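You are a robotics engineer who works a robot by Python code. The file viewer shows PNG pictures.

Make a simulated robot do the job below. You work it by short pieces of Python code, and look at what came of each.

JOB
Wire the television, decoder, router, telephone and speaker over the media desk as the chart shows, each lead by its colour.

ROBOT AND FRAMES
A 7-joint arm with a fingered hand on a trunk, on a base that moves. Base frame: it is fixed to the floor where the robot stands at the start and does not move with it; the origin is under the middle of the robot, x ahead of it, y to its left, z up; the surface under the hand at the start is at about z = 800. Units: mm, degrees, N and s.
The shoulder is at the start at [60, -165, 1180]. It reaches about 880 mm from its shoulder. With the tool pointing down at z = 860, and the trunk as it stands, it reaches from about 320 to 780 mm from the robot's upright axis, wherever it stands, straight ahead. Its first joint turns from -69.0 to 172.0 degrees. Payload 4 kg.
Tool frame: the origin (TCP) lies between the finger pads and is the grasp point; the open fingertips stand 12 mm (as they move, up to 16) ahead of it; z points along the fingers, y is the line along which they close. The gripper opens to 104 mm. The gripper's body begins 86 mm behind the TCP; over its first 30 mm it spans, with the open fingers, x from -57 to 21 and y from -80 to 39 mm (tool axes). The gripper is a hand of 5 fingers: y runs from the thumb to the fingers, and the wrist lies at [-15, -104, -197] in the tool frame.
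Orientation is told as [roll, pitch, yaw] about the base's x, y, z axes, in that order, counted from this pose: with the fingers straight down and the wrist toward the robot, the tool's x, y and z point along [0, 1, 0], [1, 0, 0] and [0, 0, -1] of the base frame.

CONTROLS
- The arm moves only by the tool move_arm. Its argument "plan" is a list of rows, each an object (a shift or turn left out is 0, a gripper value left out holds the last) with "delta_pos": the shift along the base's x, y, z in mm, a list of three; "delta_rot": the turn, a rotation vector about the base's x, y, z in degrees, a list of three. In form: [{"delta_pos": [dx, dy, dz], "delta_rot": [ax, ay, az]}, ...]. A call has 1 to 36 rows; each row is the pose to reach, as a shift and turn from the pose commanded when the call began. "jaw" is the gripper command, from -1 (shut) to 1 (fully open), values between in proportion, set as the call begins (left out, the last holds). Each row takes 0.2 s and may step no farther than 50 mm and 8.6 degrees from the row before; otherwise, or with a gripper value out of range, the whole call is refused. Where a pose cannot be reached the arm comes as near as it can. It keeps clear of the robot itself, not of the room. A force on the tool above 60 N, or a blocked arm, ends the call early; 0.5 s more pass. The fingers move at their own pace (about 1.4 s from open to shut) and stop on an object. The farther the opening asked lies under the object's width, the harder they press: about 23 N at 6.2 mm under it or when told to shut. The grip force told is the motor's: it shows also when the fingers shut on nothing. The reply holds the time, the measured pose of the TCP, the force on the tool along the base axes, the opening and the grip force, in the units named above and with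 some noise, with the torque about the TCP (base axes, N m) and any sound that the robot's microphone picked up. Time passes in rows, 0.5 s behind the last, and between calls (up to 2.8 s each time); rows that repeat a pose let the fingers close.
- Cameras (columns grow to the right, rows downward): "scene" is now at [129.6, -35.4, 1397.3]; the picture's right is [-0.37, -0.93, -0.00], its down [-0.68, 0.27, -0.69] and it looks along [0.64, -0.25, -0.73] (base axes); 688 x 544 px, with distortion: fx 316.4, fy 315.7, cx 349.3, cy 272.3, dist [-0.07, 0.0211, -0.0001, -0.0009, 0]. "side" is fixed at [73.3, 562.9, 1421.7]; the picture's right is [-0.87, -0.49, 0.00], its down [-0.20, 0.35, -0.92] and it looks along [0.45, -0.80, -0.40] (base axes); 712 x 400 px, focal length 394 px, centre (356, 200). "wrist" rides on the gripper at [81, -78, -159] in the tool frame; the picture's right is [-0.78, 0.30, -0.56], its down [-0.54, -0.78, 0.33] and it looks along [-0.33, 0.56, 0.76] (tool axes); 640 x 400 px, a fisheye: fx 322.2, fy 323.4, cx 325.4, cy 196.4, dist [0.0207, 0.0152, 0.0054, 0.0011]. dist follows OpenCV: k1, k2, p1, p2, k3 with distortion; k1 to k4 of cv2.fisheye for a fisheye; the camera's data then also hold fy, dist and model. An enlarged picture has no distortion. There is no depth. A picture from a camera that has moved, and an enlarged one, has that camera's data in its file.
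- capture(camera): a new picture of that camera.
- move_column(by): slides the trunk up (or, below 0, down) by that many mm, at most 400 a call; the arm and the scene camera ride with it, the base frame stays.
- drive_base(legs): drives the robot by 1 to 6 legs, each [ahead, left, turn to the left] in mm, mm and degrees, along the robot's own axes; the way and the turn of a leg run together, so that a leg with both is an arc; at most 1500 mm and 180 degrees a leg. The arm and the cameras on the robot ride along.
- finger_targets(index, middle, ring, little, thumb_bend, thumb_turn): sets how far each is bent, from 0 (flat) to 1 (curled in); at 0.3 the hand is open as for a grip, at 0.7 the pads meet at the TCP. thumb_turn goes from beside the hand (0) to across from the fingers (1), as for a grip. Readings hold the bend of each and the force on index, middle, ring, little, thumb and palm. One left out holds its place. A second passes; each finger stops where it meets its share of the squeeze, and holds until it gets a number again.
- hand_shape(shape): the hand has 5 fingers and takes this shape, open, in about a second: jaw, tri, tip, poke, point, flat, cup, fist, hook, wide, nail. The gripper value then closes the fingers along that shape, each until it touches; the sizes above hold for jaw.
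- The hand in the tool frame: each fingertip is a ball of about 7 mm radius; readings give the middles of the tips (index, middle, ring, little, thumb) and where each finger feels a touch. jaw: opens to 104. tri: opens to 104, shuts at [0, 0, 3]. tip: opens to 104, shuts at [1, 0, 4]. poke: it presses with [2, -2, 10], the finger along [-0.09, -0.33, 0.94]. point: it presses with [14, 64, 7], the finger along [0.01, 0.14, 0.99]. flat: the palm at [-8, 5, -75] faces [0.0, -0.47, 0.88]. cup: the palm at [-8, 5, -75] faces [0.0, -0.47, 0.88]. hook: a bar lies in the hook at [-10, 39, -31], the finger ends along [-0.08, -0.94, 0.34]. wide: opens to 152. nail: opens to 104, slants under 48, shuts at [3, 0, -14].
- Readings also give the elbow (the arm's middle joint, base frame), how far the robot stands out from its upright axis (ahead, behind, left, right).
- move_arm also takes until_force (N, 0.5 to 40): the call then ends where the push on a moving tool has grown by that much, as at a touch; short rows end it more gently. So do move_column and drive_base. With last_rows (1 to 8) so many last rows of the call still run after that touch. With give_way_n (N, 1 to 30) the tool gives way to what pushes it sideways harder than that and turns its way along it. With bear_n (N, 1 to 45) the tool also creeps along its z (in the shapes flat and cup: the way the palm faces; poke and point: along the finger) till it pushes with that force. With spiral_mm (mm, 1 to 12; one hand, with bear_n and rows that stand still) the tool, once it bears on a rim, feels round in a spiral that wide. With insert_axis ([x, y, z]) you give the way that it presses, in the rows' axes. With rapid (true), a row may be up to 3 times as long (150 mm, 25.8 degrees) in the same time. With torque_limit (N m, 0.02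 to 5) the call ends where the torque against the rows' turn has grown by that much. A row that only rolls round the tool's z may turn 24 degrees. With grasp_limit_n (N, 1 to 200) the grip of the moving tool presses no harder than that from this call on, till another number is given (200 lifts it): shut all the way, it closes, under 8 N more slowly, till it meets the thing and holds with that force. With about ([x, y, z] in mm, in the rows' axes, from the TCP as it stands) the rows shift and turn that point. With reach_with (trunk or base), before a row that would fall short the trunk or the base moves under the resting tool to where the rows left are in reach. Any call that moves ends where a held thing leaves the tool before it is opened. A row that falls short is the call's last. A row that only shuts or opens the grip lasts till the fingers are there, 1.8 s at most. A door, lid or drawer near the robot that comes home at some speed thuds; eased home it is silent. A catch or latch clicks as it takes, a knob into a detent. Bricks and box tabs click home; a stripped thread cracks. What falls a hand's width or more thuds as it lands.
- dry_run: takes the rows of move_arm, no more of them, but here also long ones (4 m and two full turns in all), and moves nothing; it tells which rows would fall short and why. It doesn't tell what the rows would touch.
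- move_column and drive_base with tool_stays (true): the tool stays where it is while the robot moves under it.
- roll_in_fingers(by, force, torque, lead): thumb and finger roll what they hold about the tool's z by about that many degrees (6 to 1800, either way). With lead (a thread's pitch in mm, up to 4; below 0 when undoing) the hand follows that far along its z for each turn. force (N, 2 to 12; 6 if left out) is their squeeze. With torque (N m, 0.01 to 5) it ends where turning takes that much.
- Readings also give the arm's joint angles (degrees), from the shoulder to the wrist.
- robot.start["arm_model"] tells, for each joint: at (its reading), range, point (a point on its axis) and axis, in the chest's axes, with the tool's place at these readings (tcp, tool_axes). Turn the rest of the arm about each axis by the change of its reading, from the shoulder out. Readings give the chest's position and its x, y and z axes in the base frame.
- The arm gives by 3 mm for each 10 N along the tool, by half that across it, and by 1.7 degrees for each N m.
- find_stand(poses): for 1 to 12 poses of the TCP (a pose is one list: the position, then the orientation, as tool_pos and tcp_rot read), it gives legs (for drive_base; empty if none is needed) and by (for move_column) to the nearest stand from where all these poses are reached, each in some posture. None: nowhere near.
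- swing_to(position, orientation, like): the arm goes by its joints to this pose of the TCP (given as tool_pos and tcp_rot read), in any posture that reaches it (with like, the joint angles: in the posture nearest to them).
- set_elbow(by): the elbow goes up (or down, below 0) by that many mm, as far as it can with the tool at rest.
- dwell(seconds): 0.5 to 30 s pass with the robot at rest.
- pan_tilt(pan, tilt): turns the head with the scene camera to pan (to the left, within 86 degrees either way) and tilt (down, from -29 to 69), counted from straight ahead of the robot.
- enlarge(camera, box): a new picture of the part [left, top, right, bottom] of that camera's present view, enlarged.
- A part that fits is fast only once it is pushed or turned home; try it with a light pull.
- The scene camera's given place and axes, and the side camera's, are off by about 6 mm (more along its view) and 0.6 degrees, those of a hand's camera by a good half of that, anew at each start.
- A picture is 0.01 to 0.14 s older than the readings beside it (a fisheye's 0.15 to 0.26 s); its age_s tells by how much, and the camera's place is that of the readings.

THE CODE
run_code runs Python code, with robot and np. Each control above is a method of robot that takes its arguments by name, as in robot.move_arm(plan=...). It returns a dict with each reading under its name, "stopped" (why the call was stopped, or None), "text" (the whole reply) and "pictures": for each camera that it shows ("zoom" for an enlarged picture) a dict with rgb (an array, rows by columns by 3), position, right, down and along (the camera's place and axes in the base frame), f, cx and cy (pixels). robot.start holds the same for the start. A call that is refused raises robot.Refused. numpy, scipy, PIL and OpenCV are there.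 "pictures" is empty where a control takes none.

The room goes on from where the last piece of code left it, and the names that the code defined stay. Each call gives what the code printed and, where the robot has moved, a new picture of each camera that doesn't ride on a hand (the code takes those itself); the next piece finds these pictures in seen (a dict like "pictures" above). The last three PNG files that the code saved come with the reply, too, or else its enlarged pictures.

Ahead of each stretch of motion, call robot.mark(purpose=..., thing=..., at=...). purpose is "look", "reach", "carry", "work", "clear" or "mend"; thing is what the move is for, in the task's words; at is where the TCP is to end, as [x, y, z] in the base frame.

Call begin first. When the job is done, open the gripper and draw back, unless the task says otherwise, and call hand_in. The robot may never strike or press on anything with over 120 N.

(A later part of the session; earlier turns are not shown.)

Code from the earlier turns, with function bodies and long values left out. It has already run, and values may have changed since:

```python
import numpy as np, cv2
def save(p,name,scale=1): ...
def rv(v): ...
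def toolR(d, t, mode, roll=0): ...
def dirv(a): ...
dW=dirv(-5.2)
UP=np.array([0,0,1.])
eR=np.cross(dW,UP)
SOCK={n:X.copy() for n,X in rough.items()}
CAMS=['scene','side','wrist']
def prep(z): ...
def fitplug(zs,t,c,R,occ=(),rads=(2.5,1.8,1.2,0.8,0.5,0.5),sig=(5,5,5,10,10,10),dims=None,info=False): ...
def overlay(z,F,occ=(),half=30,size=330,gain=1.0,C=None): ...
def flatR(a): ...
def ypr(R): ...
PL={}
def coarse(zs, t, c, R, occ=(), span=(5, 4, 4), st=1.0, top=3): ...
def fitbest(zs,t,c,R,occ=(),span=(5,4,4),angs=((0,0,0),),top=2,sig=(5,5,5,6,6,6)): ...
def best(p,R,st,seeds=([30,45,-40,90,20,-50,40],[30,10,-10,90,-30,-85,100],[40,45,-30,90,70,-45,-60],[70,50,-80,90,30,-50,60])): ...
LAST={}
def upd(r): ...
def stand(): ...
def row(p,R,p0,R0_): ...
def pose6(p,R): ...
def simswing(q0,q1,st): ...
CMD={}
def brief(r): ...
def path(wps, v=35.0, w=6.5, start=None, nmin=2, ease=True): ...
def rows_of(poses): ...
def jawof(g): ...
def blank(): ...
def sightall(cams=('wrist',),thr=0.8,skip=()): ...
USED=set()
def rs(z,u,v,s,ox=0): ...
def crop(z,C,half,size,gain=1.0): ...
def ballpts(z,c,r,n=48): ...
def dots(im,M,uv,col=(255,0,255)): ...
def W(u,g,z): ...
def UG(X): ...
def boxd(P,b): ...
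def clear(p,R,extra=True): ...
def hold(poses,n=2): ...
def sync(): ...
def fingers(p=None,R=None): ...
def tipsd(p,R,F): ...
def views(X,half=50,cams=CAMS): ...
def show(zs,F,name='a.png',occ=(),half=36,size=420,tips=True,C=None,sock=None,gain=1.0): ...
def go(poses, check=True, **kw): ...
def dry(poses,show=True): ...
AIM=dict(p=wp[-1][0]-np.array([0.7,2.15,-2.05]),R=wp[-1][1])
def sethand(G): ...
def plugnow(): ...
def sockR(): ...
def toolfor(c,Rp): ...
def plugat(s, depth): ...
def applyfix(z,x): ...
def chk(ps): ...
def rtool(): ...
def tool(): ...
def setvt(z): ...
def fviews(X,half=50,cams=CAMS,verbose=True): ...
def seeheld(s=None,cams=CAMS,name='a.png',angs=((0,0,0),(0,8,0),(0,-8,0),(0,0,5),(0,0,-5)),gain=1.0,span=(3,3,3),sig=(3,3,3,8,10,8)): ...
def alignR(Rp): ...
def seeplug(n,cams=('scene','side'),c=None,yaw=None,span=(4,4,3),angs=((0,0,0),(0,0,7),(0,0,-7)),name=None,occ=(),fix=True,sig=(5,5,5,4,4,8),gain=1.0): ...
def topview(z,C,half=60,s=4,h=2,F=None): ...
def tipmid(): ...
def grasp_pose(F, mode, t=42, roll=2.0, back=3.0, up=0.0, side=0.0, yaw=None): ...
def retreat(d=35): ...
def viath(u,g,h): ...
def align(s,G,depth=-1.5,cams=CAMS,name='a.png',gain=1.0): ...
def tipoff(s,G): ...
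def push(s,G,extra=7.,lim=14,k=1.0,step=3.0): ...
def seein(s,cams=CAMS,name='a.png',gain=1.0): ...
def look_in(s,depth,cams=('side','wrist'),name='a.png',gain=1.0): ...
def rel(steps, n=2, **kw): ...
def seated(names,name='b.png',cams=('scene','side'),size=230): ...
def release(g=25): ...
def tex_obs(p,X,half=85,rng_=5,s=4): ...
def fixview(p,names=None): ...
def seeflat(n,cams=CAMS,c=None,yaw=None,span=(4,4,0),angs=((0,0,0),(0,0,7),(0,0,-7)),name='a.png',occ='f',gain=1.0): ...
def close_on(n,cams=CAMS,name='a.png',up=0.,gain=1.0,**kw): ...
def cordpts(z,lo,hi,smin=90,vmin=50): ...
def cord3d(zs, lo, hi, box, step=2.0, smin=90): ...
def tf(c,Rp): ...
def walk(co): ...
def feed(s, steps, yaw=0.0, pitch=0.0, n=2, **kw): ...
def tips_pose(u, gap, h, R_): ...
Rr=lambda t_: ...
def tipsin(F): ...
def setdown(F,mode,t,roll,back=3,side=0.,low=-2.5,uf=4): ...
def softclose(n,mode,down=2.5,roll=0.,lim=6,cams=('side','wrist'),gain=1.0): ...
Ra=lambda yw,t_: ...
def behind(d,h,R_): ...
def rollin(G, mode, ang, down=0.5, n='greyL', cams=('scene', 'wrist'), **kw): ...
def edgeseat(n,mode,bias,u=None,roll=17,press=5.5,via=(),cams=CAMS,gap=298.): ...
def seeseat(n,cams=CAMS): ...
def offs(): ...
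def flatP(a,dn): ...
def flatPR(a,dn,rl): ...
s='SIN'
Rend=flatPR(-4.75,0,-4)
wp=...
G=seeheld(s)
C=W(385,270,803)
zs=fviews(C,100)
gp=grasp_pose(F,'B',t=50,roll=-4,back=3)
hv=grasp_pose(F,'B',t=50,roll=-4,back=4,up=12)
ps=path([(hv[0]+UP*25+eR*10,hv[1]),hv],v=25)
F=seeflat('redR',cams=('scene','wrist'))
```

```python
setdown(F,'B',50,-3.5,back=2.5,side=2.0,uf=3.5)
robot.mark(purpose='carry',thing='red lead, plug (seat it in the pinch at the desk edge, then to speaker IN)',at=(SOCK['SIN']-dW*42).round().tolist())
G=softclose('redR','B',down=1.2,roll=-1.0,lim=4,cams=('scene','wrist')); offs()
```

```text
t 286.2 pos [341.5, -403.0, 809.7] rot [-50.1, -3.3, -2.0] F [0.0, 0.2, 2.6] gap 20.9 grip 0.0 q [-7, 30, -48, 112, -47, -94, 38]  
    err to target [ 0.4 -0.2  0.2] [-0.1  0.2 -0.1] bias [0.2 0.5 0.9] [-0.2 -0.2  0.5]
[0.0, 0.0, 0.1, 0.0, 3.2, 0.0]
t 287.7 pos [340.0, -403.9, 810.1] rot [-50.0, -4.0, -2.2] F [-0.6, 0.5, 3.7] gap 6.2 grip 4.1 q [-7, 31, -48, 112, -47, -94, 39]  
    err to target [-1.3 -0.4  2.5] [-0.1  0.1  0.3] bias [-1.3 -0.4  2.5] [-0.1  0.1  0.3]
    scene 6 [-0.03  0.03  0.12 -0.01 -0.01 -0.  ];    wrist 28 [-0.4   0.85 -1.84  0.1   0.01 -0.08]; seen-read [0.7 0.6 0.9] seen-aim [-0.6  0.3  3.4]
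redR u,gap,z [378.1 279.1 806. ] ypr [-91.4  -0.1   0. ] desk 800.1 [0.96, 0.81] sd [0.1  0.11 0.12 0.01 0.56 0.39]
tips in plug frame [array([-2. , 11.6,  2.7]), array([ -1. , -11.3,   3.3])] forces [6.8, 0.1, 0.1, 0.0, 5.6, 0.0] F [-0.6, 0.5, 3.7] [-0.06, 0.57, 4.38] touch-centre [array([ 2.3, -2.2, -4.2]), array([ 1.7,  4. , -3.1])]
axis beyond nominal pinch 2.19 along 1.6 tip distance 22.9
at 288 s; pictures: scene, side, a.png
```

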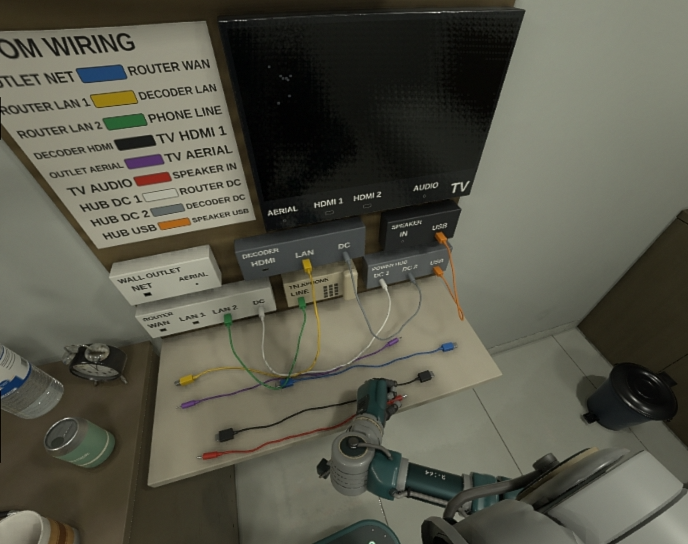

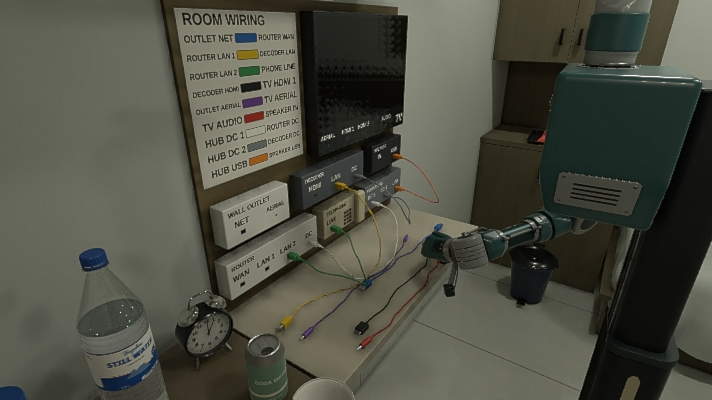

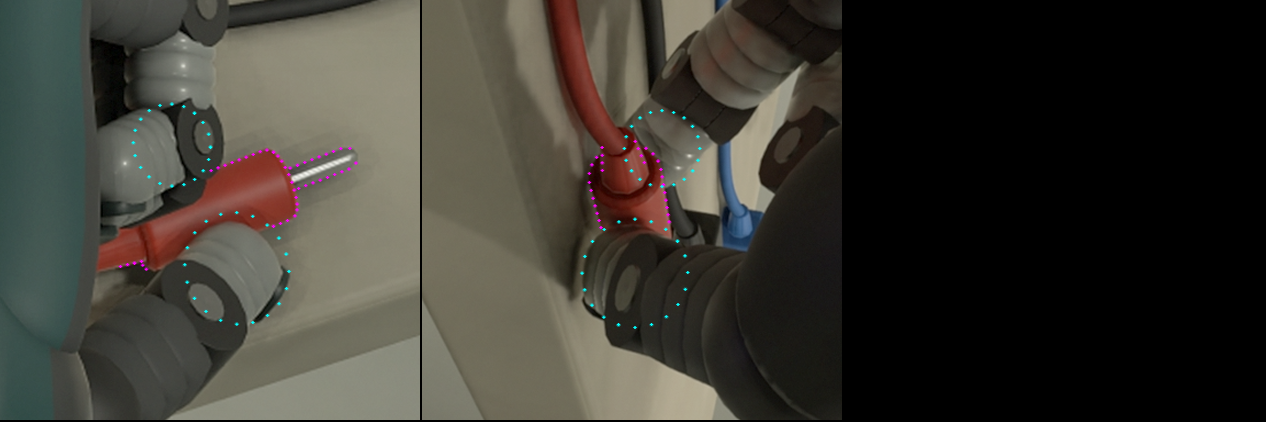

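```python
G=edgeseat('redR','B',(0.0,0.5,1.2),roll=7.5,press=3.6,cams=('scene','wrist'))
```

```text
t 290.0 pos [321.3, -402.4, 808.6] rot [-50.0, -12.1, -5.3] F [0.4, 1.7, 5.5] gap 1.8 grip 3.9 q [-11, 30, -50, 110, -56, -96, 48]  
    err to target [-0.2 -0.7  1.6] [-0.  -0.6  0. ] bias [-0.2 -0.2  2.8] [-0.  -0.6  0. ]
    scene 6 [-0.04  0.01  0.12 -0.   -0.01 -0.01];    wrist 37 [ 1.61  1.15  0.59  0.17  0.19 -0.04]; seen-read [0.2 0.5 0. ] seen-aim [0.  0.3 2.8]
redR [378.8 297.4 805.6] [-94.7  -0.1   8.1] [0.94, 0.95]
tips in plug frame [array([-1.9, 11.2, -0.3]), array([ -1.2, -11. ,   2.8])] forces [6.1, 0.1, 0.0, 0.0, 4.5, 0.0] F [0.4, 1.7, 5.5] [1.01, 0.89, 5.44] touch-centre [array([ 1.3, -3.8,  0.5]), array([ 0.1,  6.8, -0.5])]
axis beyond nominal pinch 0.35 along 2.1 tip distance 22.4
at 290 s; pictures: scene, side, a.png
```

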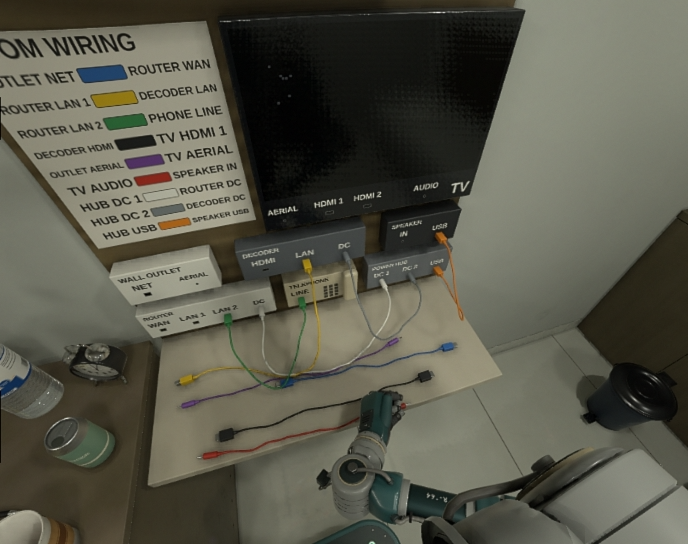

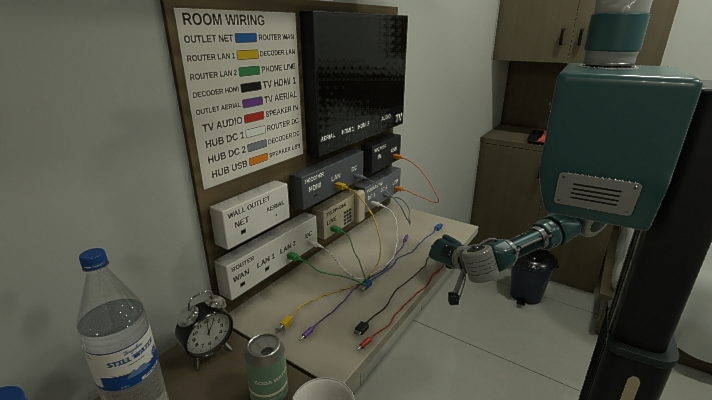

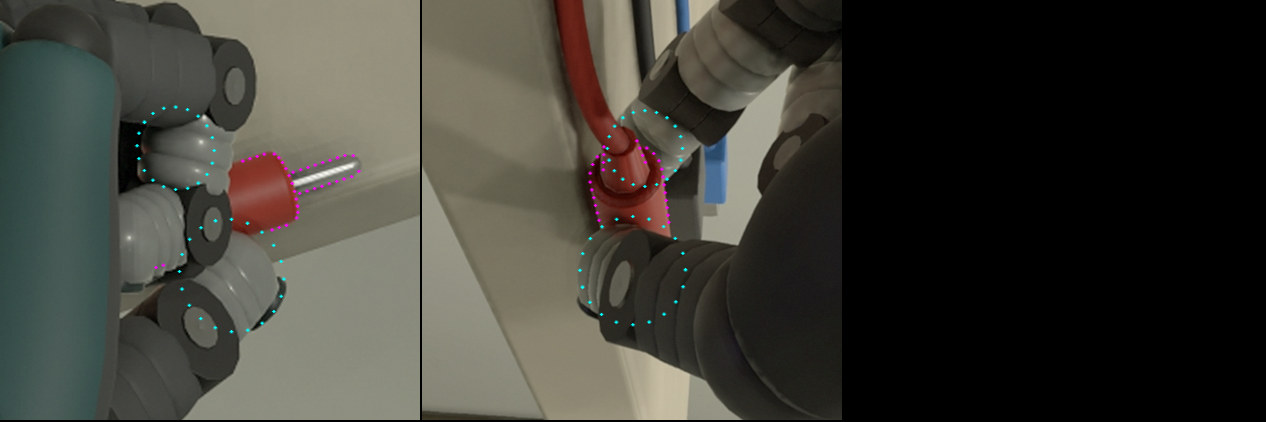

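```python
CMD.update(AIM); p_,R_=AIM['p'],AIM['R']; Q=rv(UP*5)@rv(-G['R'][:,0]*3)
go([(p_+UP*2.5,R_),(p_+UP*8+dW*2,R_),(p_+UP*14+dW*9+eR*6,Q@R_),(p_+UP*16+dW*13+eR*8,Q@R_)]+[(p_+UP*16+dW*13+eR*8,Q@R_)]*2,grasp_limit_n=7)
G=seeheld(cams=('scene','wrist'),span=(2,2,2),sig=(1.5,2,2,3,3,4),angs=((0,0,0),)); tipsin(G); sethand(G); offs()
```

```text
t 292.1 pos [335.0, -412.3, 823.6] rot [-49.9, -8.7, 0.0] F [0.6, 0.3, -0.4] gap 5.0 grip 3.2 q [-10, 34, -48, 115, -51, -92, 43]  
    err to target [ 1.2 -1.   1.8] [ 0.2 -0.2  0.3] bias [ 1.2 -1.   1.8] [ 0.2 -0.2  0.3]
    scene 6 [-0.04  0.03  0.05 -0.   -0.01 -0.  ];    wrist 32 [ 0.9   1.28 -1.95  0.2   0.11  0.04]; seen-read [-1.1  1.2 -0.4] seen-aim [0.1 0.2 1.4]
plug [386.2 284.1 818.6] moved in hand [-0.7 -0.1 -1.5] [ 0.  -0.5 -0.3] q [1.0, 0.63] sd [0.12 0.12 0.12 0.01 0.58 0.39]
tips in plug frame [array([-2. , 10.6,  2.1]), array([ -0.6, -12.6,   3.1])] forces [4.4, 0.0, 0.1, 0.0, 4.5, 0.0] F [0.6, 0.3, -0.4] [-0.07, -0.01, -0.33] touch-centre [array([ 0.5, -5.3, -0.8]), array([ 0.8,  5.9, -1.4])]
axis beyond nominal pinch 1.86 along 1.4 tip distance 23.3
at 292 s; pictures: scene, side, a.png
```

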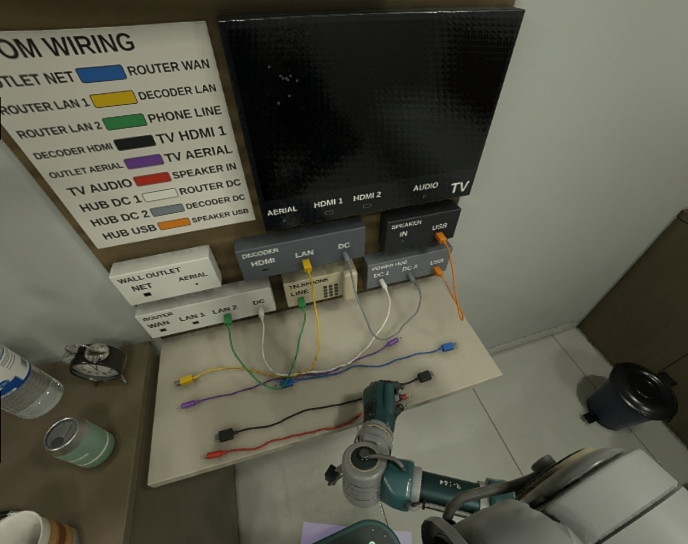

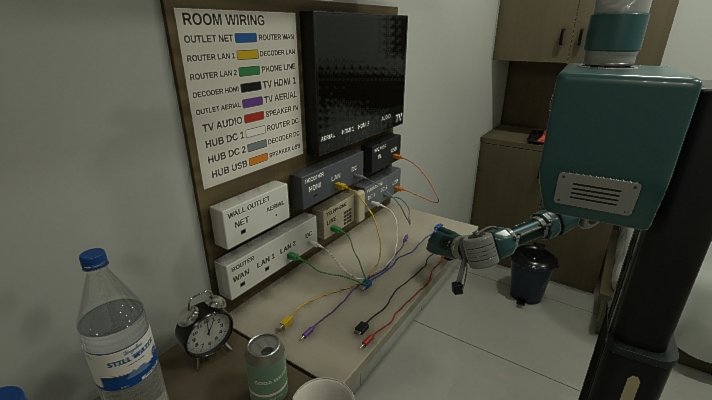

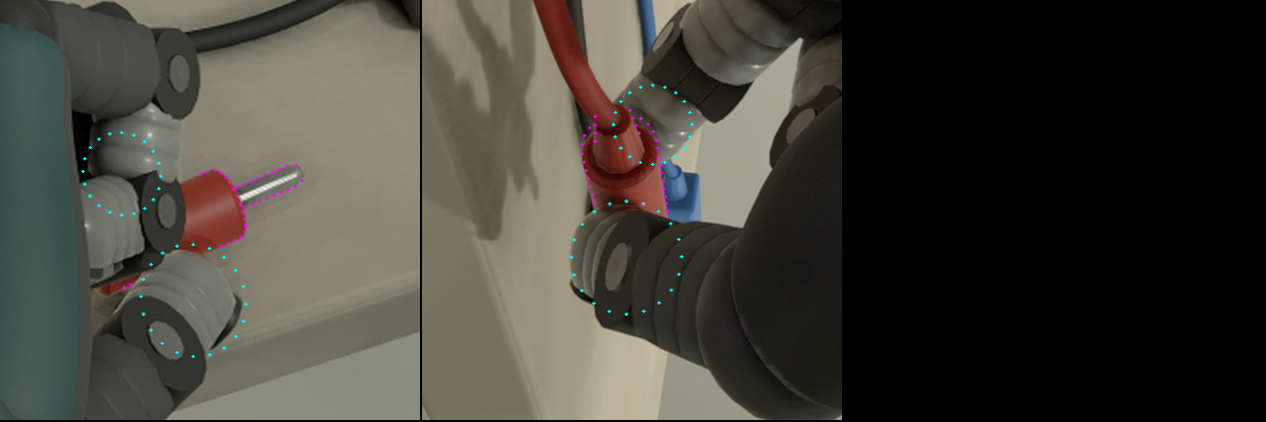

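```python
CMD.update(AIM); s='SIN'
Rend=flatPR(-4.75,0,0)
wp=[toolfor(W(430,255,880),flatPR(-72,0,3)),toolfor(W(482,175,980),flatPR(-42,0,0)),toolfor(W(488,80,1013),flatPR(-12,0,0)),toolfor(plugat(s,-8),Rend)]
ps=path(wp,v=32,w=7.5); chk(ps); print(clear(*toolfor(plugat(s,14),Rend)))
go(hold(ps,2)); G=seeheld(s); tipsin(G); sethand(G); offs()
```

```text
rows 14 min clearance (40.5, 'spk') desk 28.9
(18.5, 'spk', 216.1)
t 297.4 pos [570.0, -536.6, 1018.0] rot [-49.9, -4.1, 85.3] F [-0.4, -0.2, -0.6] gap 5.6 grip 3.0 q [78, 81, -101, 93, -20, 27, 34]  
    err to target [ 1.  -1.1 -0.9] [ 0.1 -0.1  0. ] bias [ 1.  -1.1 -0.9] [ 0.1 -0.1  0. ]
    scene 5 [-0.05  0.02  0.08 -0.01 -0.01 -0.  ];    side 6 [-0.03  0.04 -0.05  0.    0.    0.01];    wrist 49 [ 0.9   0.44  0.84 -0.02 -0.01 -0.02]; seen-read [-0.2  2.1 -0.1] seen-aim [ 0.8  1.  -1. ]
plug [ 486.3   34.8 1012.7] moved in hand [ 0.4 -0.7 -0.6] [-0.2 -4.3 -0.6] q [0.74, 0.88] sd [0.16 0.14 0.07 0.01 0.32 0.67]
tip to socket (right, gap, up) [-0.21  6.96  0.6 ] yaw,pitch,roll [-0.4  4.5 -0. ]
tips in plug frame [array([-2.3, 11.3,  2.9]), array([ -1.4, -12.3,   3.6])] forces [4.2, 0.0, 0.0, 0.0, 3.8, 0.1] F [-0.4, -0.2, -0.6] [-0.04, -0.1, -0.14] touch-centre [array([-0.1, -5.6, -0.4]), array([ 0.6,  5.9, -1.5])]
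axis beyond nominal pinch 2.54 along 1.6 tip distance 23.6
at 297 s; pictures: scene, side, a.png
```

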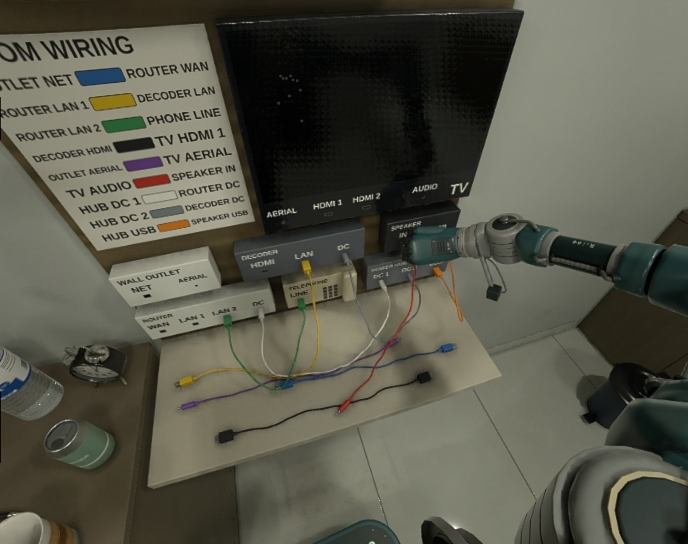

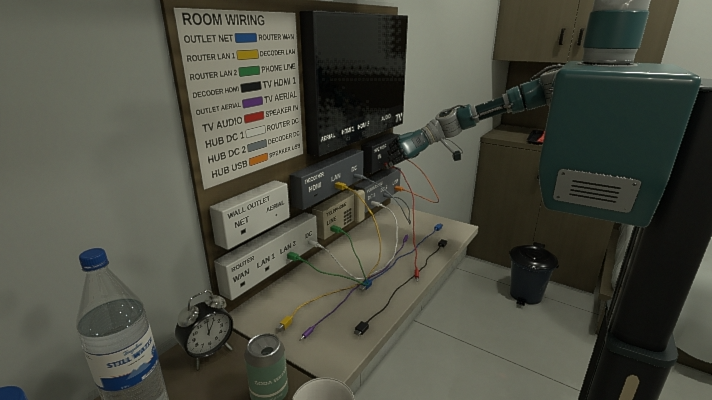

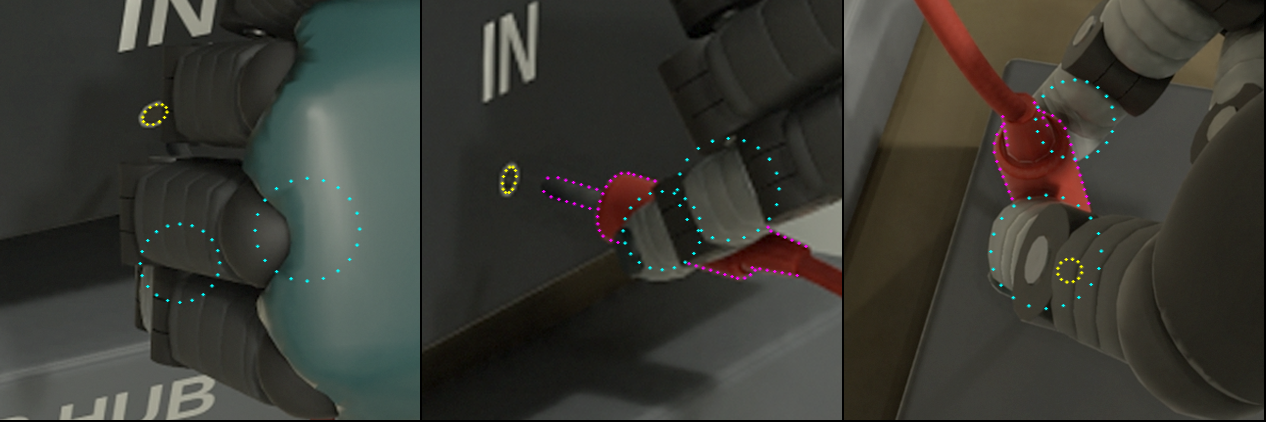

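```python
robot.mark(purpose='work',thing='red lead, plug into speaker IN',at=(AIM['p']+dW*21).round().tolist())
r=feed(s,[(2,0.15,-0.6),(4.5,0.15,-1.1),(7,0.15,-1.1),(10,0.15,-1.1),(13,0.15,-1.1)],yaw=0.4,pitch=-4.5,n=2,until_force=3)
look_in(s,5); print(LAST['touch'])
```

```text
t 299.8 pos [582.4, -538.8, 1018.8] rot [-45.1, -4.1, 85.2] F [-2.5, -0.4, -0.5] gap 3.4 grip 7.3 q [82, 78, -103, 88, -27, 32, 44] STOP stopped in row 7: the force on the tool changed by as much as was asked; the commanded pose now lies on the row's line, as far along as the tool got
    err to target [ 0.1 -1.7 -2.1] [ 0.1  0.1 -0.2] bias [0. 0. 0.] [0. 0. 0.]
F(in,right,up) [-2.9 -0.4 -0.4] [7.6, 0.0, 0.0, 0.1, 7.6, 0.0] [2.0, 8.8, 4.5] [-0.9, -12.1, 2.4]
    side 5 [-0.03  0.03 -0.06  0.    0.    0.01];    wrist 46 [ 1.83 -0.24  0.26 -0.01  0.06  0.02]; seen-read [-0.7  2.2  1.5] seen-aim [-0.7  2.2  1.5]
tip [-0.9 -4.3  0.5] ypr [ 3.   1.5 -0.1] [0.73, 0.87] pinch [-1.6 -0.6  3.3]
[[2.2, 4.8, 3.6], None, None, None, [-0.2, -7.3, 5.3]]
at 300 s; pictures: scene, side, a.png
```

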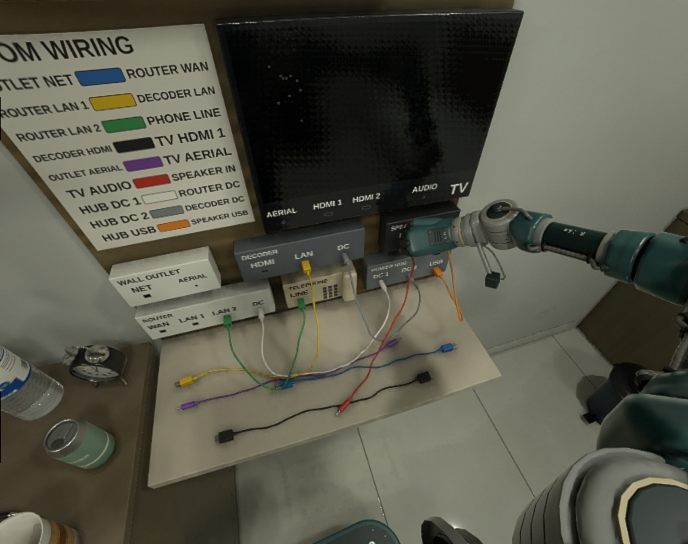

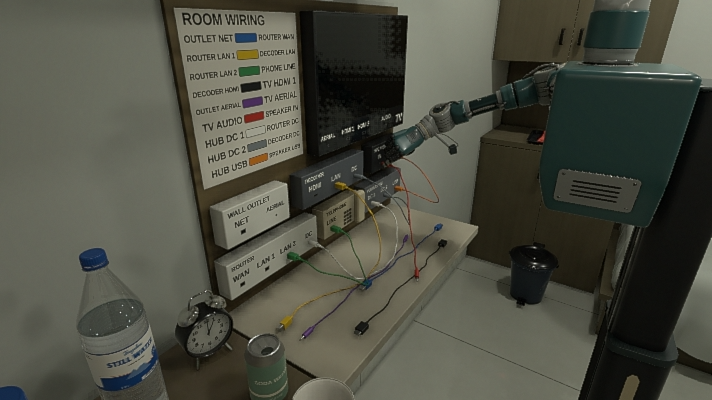

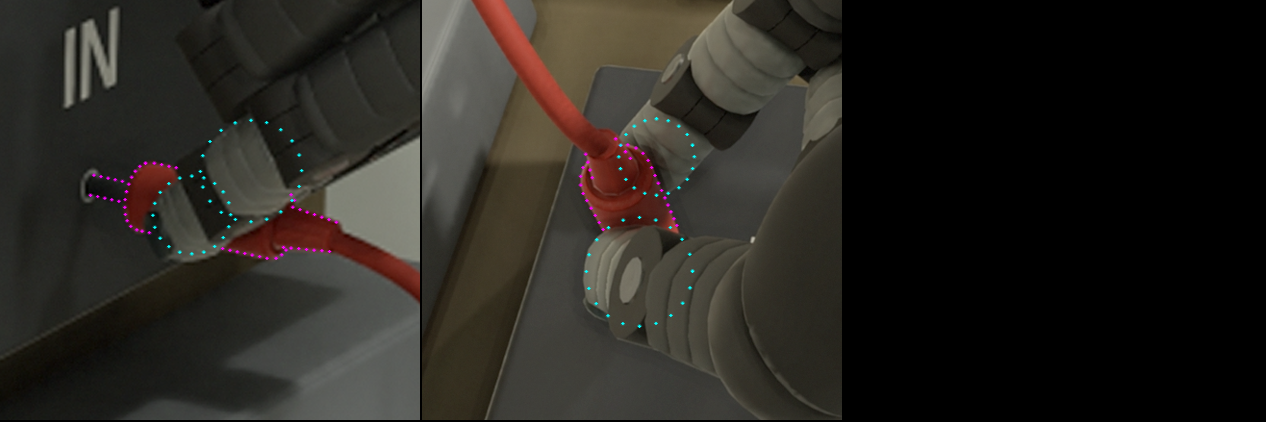

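```python
st=[(1.5,0,0.1),(4.5,0,0.3),(8,0,0.6),(11,0,0.8),(13.5,0,1.0),(15.3,0,1.0)]
r=feed(s,st,yaw=-2.5,pitch=-1.5,n=2,grasp_limit_n=21)
look_in(s,12); print(LAST['touch'])
```

```text
t 301.4 pos [592.9, -539.0, 1021.3] rot [-43.7, -4.3, 83.0] F [-9.2, -0.4, -0.4] gap 3.4 grip 21.2 q [84, 76, -104, 87, -30, 30, 50]  
    heard snap
    err to target [-5.  -0.1  0.8] [ 0.2 -0.1  0.4] bias [-5.  -0.1  0.8] [ 0.2 -0.1  0.4]
F(in,right,up) [-9.6  0.9  0.2] [20.4, 0.0, 0.1, 0.0, 20.7, 0.0] [2.0, 8.8, 4.5] [-1.6, -9.5, 2.9]
    side 5 [-0.03  0.04 -0.06  0.    0.    0.01];    wrist 47 [ 0.62 -0.68  0.7   0.09 -0.04  0.03]; seen-read [0.2 2.5 0.5] seen-aim [-4.9  2.4  1.3]
tip [ -1.9 -14.1  -0.2] ypr [ 1.7 -1.3 -0. ] [0.78, 0.74] pinch [ 0.1 -0.2  4.3]
[[2.5, 5.4, 5.1], None, None, None, [-0.2, -6.1, 4.4]]
at 302 s; pictures: scene, side, a.png
```

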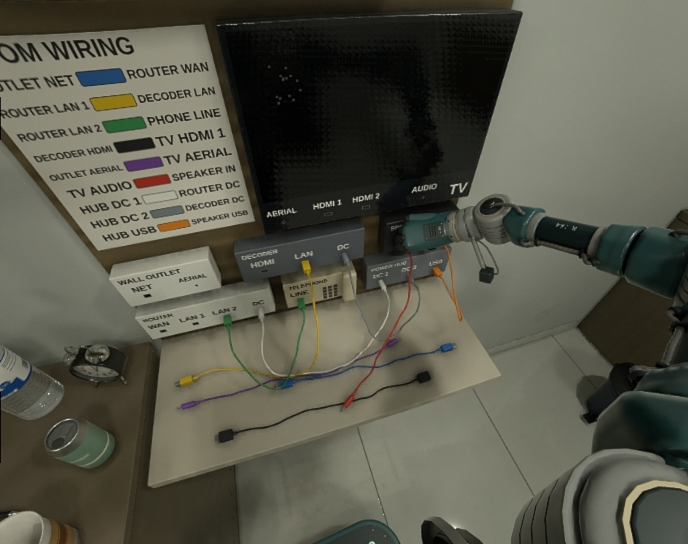

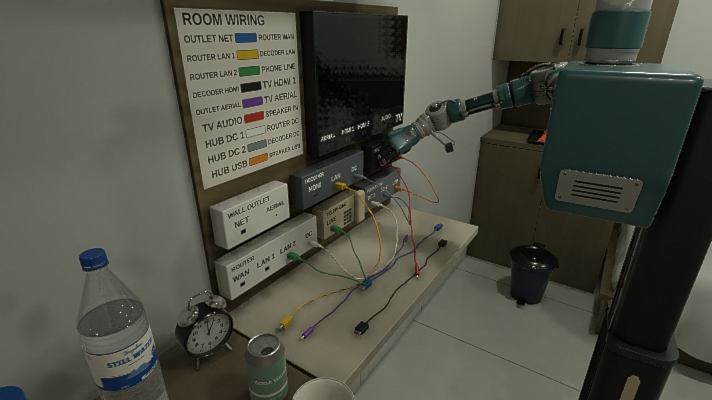

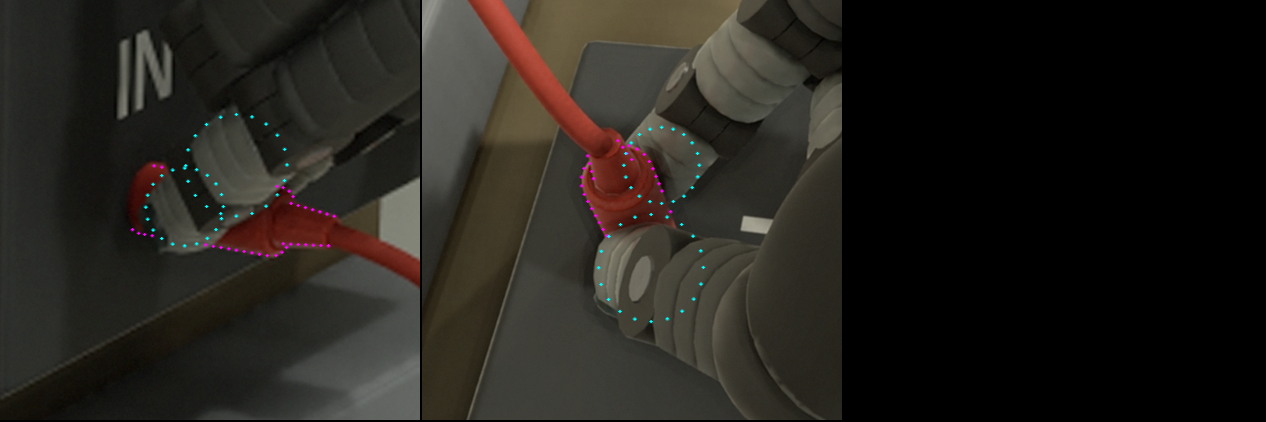

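```python
robot.mark(purpose='work',thing='red lead, plug in speaker IN (light pull)',at=(AIM['p']-dW*8.5).round().tolist())
r=feed(s,[(-3.5,0,-0.2),(-6.5,0,-0.5),(-8.5,0,-0.5)])
look_in(s,14)
C=W(265,250,808); zs=fviews(C,70,('scene','side')); save(np.hstack([topview(z,C,55,6,h=6) for z in zs]),'b.png')
```

```text
t 303.5 pos [590.4, -537.5, 1021.2] rot [-43.8, -4.0, 82.7] F [2.4, -0.2, -0.3] gap 2.9 grip 20.6 q [84, 77, -104, 88, -30, 30, 50]  
    err to target [0.9 0.7 1.2] [-0.1 -0.2  0.1] bias [0.9 0.7 1.2] [-0.1 -0.2  0.1]
F(in,right,up) [ 2.7  1.3 -1.2] [16.3, 0.1, 0.1, 0.0, 16.7, 0.0] [0.8, 8.6, 4.1] [-3.4, -11.3, 3.2]
    side 5 [-0.03  0.04 -0.06  0.    0.    0.01];    wrist 47 [ 1.23  0.2   0.55  0.03 -0.06 -0.07]; seen-read [ 0.6  1.4 -0. ] seen-aim [1.5 2.1 1.1]
tip [ -1.7 -13.6   0.1] ypr [ 2.  -0.2 -0. ] [0.8, 0.72] pinch [-0.5 -0.7  4.8]
    scene 5 [-0.07 -0.    0.06 -0.   -0.01 -0.  ];    side 5 [-0.03  0.04 -0.06  0.    0.    0.01]; seen-read [ 0.6  1.4 -0. ] seen-aim [1.5 2.1 1.1]
at 304 s; pictures: scene, side, a.png, b.png
```

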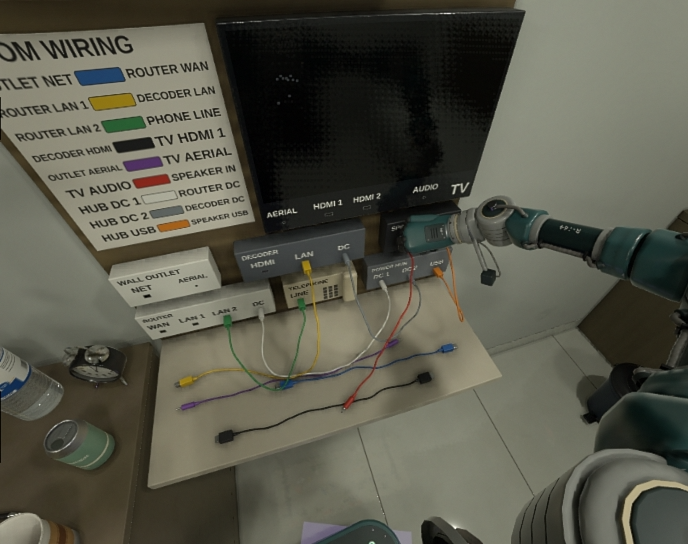

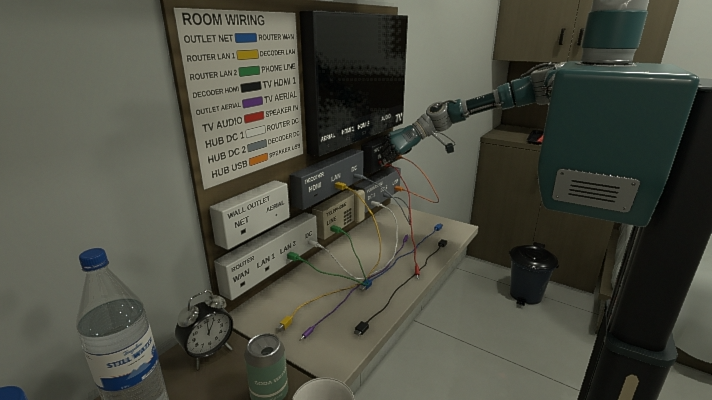

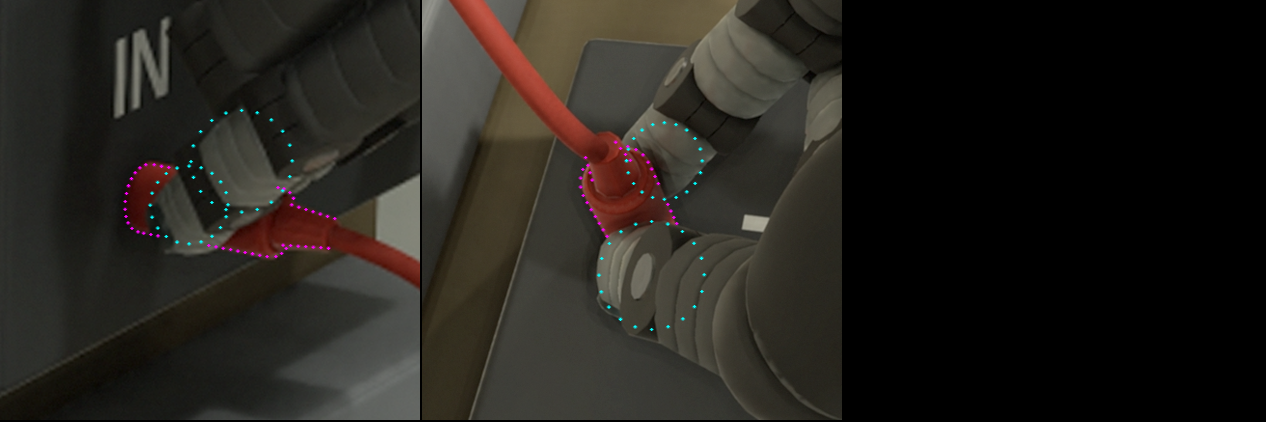

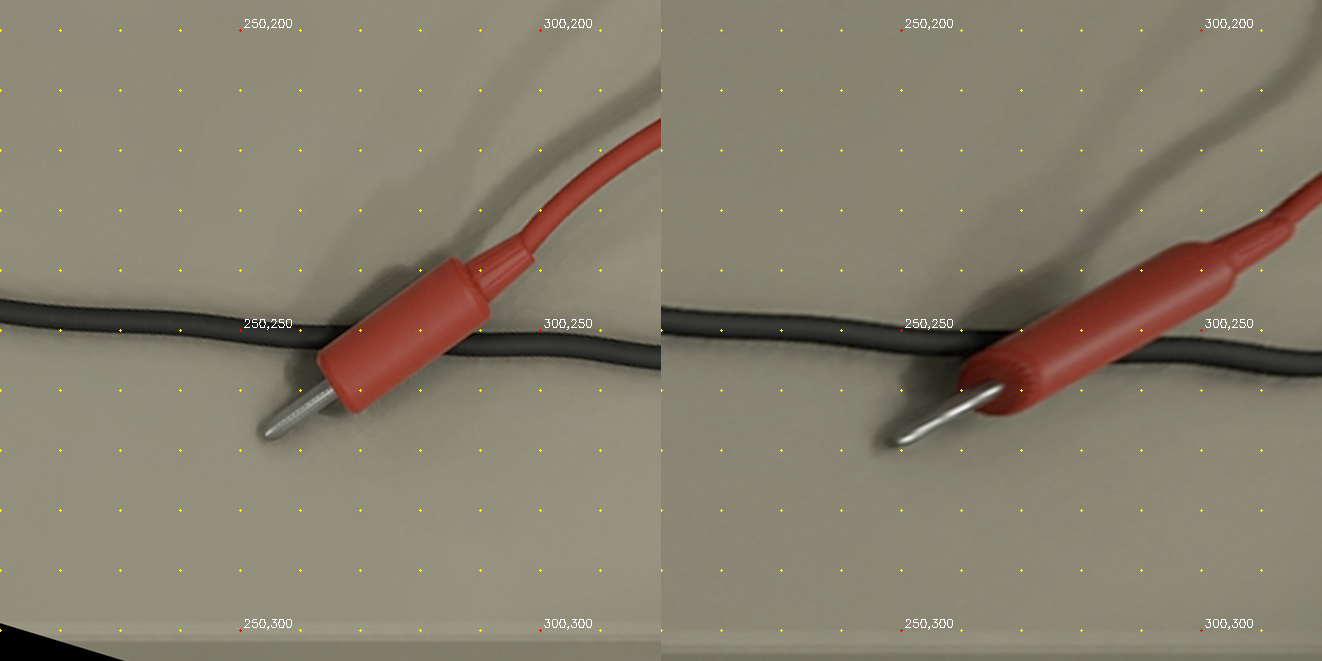

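```python
USED.add('SIN')
PL['redL']['R']=flatP(120,16)
F=seeplug('redL',('scene','side'),W(277,252,810),None,(4,4,3),((0,0,0),(0,6,0),(0,-6,0),(0,0,5),(0,0,-5)),'a.png',(),sig=(5,5,5,8,8,8))
C=W(420,170,900); zs=fviews(C,190,('scene','side'))
g=cord3d(zs,0,6,((270,520),(20,270),(800,1030)),step=3,smin=120)
for z0 in range(800,1030,15):
    k=(g[:,2]>=z0)&(g[:,2]<z0+15)
    if k.any(): print(z0,np.median(g[k],0).round(),g[k].min(0)[:2],g[k].max(0)[:2])
save(np.hstack([cv2.resize(z['rgb'],None,fx=640/z['rgb'].shape[0],fy=640/z['rgb'].shape[0]) for z in zs]),'b.png')
```

```text
scene 6 [-0.08 -0.    0.08 -0.   -0.01 -0.  ];    side 6 [-0.02  0.04 -0.05  0.    0.    0.  ]; seen-read [ 0.6  1.4 -0. ] seen-aim [1.5 2.1 1.1]
redL u,gap,z [276.9 252.4 809.2] ypr [116.8 -16.4  -0.8] desk 803.3 [0.87, 0.67] sd [0.08 0.04 0.15 0.01 0.56 0.15]
    scene 6 [-0.08 -0.    0.07 -0.   -0.01 -0.  ];    side 6 [-0.02  0.04 -0.05  0.    0.    0.  ]; seen-read [ 0.6  1.4 -0. ] seen-aim [1.5 2.1 1.1]
800 [282. 248. 806.] [270 236] [297 263]
815 [285. 248. 821.] [270 212] [342 260]
830 [340. 214. 834.] [270 200] [357 257]
845 [360. 194. 851.] [351 185] [372 203]
860 [378. 182. 864.] [363 176] [387 191]
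875 [398. 167. 881.] [384 158] [411 176]
890 [411. 158. 896.] [393 149] [423 170]
905 [426. 149. 911.] [411 140] [435 158]
920 [440. 140. 926.] [429 131] [450 146]
935 [453. 131. 941.] [438 125] [459 140]
950 [462. 119. 956.] [456 110] [468 125]
965 [468. 107. 971.] [462  98] [471 116]
980 [471.  89. 986.] [468  77] [480  98]
995 [ 483.   71. 1001.] [474  56] [489  83]
1010 [ 489.   48. 1013.] [486  35] [489  59]
at 304 s; pictures: a.png, b.png
```

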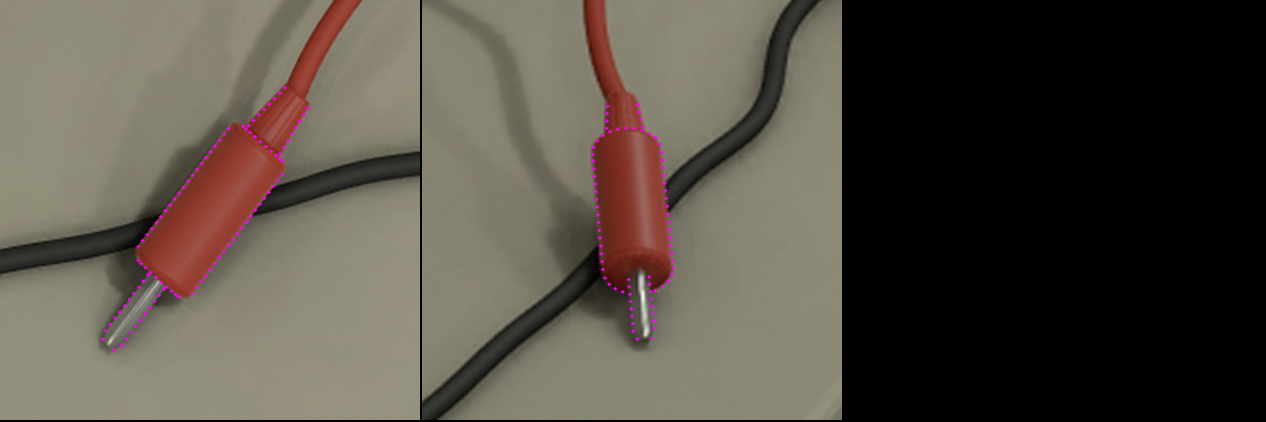

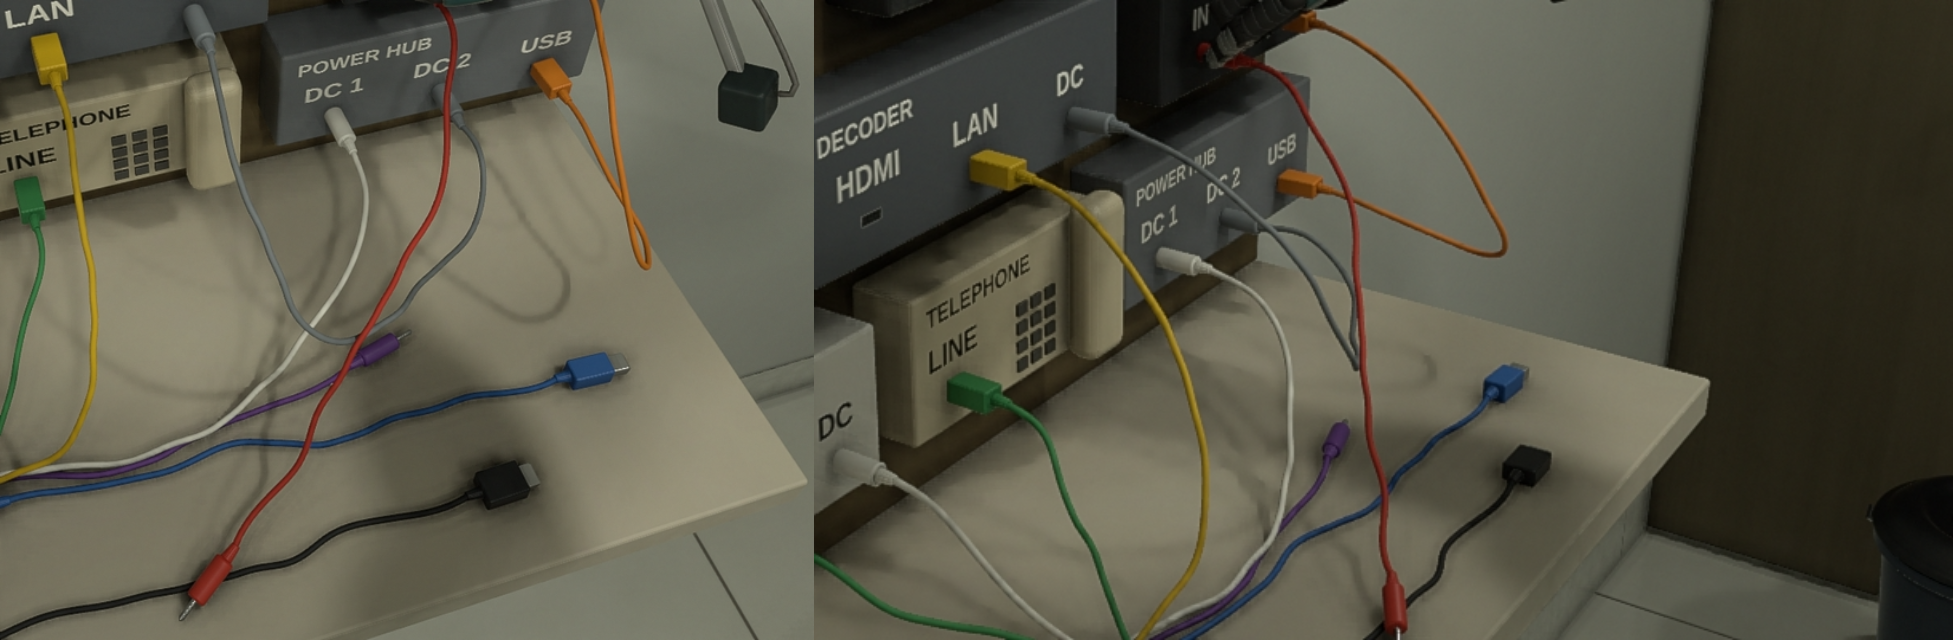

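```python
code='''
def air_pose(F,mode,t,back=4.,off=0.7,side=0.,roll=0.,lift=0.):
    # pinch on a plug that does not lie flat; off: tips' middle above the axis
    d=F['R'][:,0]; R_=toolR(d,t,mode,roll if mode=='A' else -roll); up=UP-d*(UP@d); up/=np.linalg.norm(up)
    c=F['c']-d*back+up*off+R_[:,1]*side+UP*lift
    return c-R_@np.array([0.3,-0.6,3.7]),R_
'''
open('lib26.py','a').write(code); exec(code)
robot.mark(purpose='clear',thing='red lead, plug in speaker IN',at=retreat(45)[0].round().tolist())
CMD.update(AIM); go([(AIM['p']+dW*1.5,AIM['R'])]*2,jaw=jawof(20),check=False)
F=PL['redL']; gp=air_pose(F,'A',39,back=5.5); hv=air_pose(F,'A',39,back=6,lift=13)
Hc=gp[1].T@(F['c']-gp[0]); HR=gp[1].T@F['R']
wps=[retreat(42),(W(470,170,1050),toolR(dirv(-18),28,'B')),(W(380,265,965),toolR(dirv(135),6,'A')),(hv[0]-hv[1][:,2]*35,hv[1]),hv]
ps=path(wps); chk(ps)
far=[gp,tf(W(300,245,860),flatP(110,14)),tf(W(420,215,1000),flatP(60,8)),tf(W(505,120,1110),flatP(15,2)),tf(SOCK['TAUD']-dW*45,sockR()),tf(SOCK['TAUD']-dW*14,sockR())]
print(robot.dry_run(plan=rows_of(ps+far))['text']); print([clear(*a) for a in far])
if dry(hold(ps,2)):
    robot.mark(purpose='reach',thing='red lead, free plug',at=gp[0].round().tolist())
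    go(hold(ps,2)); F=seeplug('redL',CAMS,None,None,(3,3,2),((0,0,0),(0,4,0),(0,-4,0)),'a.png','f'); tipsin(F)
```

```text
t 304.5 pos [588.7, -537.5, 1019.7] rot [-43.7, -4.3, 82.8] F [0.9, -0.5, 0.3] gap 13.2 grip 0.0 q [84, 77, -104, 88, -30, 30, 50]  
    err to target [-2.3  0.8 -0.3] [ 0.2 -0.1  0.2] bias [-2.3  0.8 -0.3] [ 0.2 -0.1  0.2]
rows 19 min clearance (18.9, 'plugSIN') desk 30.5
would fall short: row 22, 23, 24, 25 (row 22: the arm would meet the robot's body; short by 29.0 mm and 8.0 degrees; another posture of the arm reaches the last pose; with reach_with the robot looks for a place from which the rows are in reach)
fingertips at the last pose, as now bent (base frame): [[584.0, -587.0, 1135.0], [542.0, -566.0, 1178.0], [525.0, -563.0, 1172.0], [512.0, -561.0, 1169.0], [584.0, -555.0, 1135.0]]
[(155.0, 'handset', 17.4), (153.5, 'handset', 67.3), (148.1, 'plugSIN', 206.2), (114.3, 'tv', 315.0), (50.0, 'tv', 338.8), (19.0, 'tv', 338.8)]
dry: 21 every row is in reach
t 312.2 pos [377.3, -314.5, 828.5] rot [22.6, -0.1, 27.0] F [-0.2, -0.2, -0.5] gap 23.0 grip 0.1 q [-13, 16, 6, 111, -129, 74, 158]  
    err to target [-1.3  0.7  0.6] [ 0.1 -0.1  0.2] bias [-1.3  0.7  0.6] [ 0.1 -0.1  0.2]
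    scene 6 [-0.07  0.02  0.03 -0.01 -0.01  0.  ];    side 6 [-0.    0.01 -0.01 -0.    0.    0.  ];    wrist 6 [-0.92 -2.14 -1.1   0.08 -0.   -0.06]; seen-read [-0.3  1.   0.1] seen-aim [-1.6  1.7  0.6]
redL u,gap,z [277.2 252.2 808.8] ypr [116.7 -17.   -0.9] desk 802.8 [0.72, 0.76, 0.86] sd [0.08 0.04 0.12 0.01 0.46 0.16]
tips in plug frame [array([ -7.4, -17.8,  14.3]), array([-8.3, 17.4, 15.8])] forces [0.0, 0.1, 0.0, 0.0, 0.0, 0.1] F [-0.2, -0.2, -0.5] [-0.16, -0.05, 0.19] touch-centre [array([ 1.6, 13.1,  0.8]), array([  0.1, -11.5,  -2. ])]
at 312 s; pictures: scene, side, a.png
```

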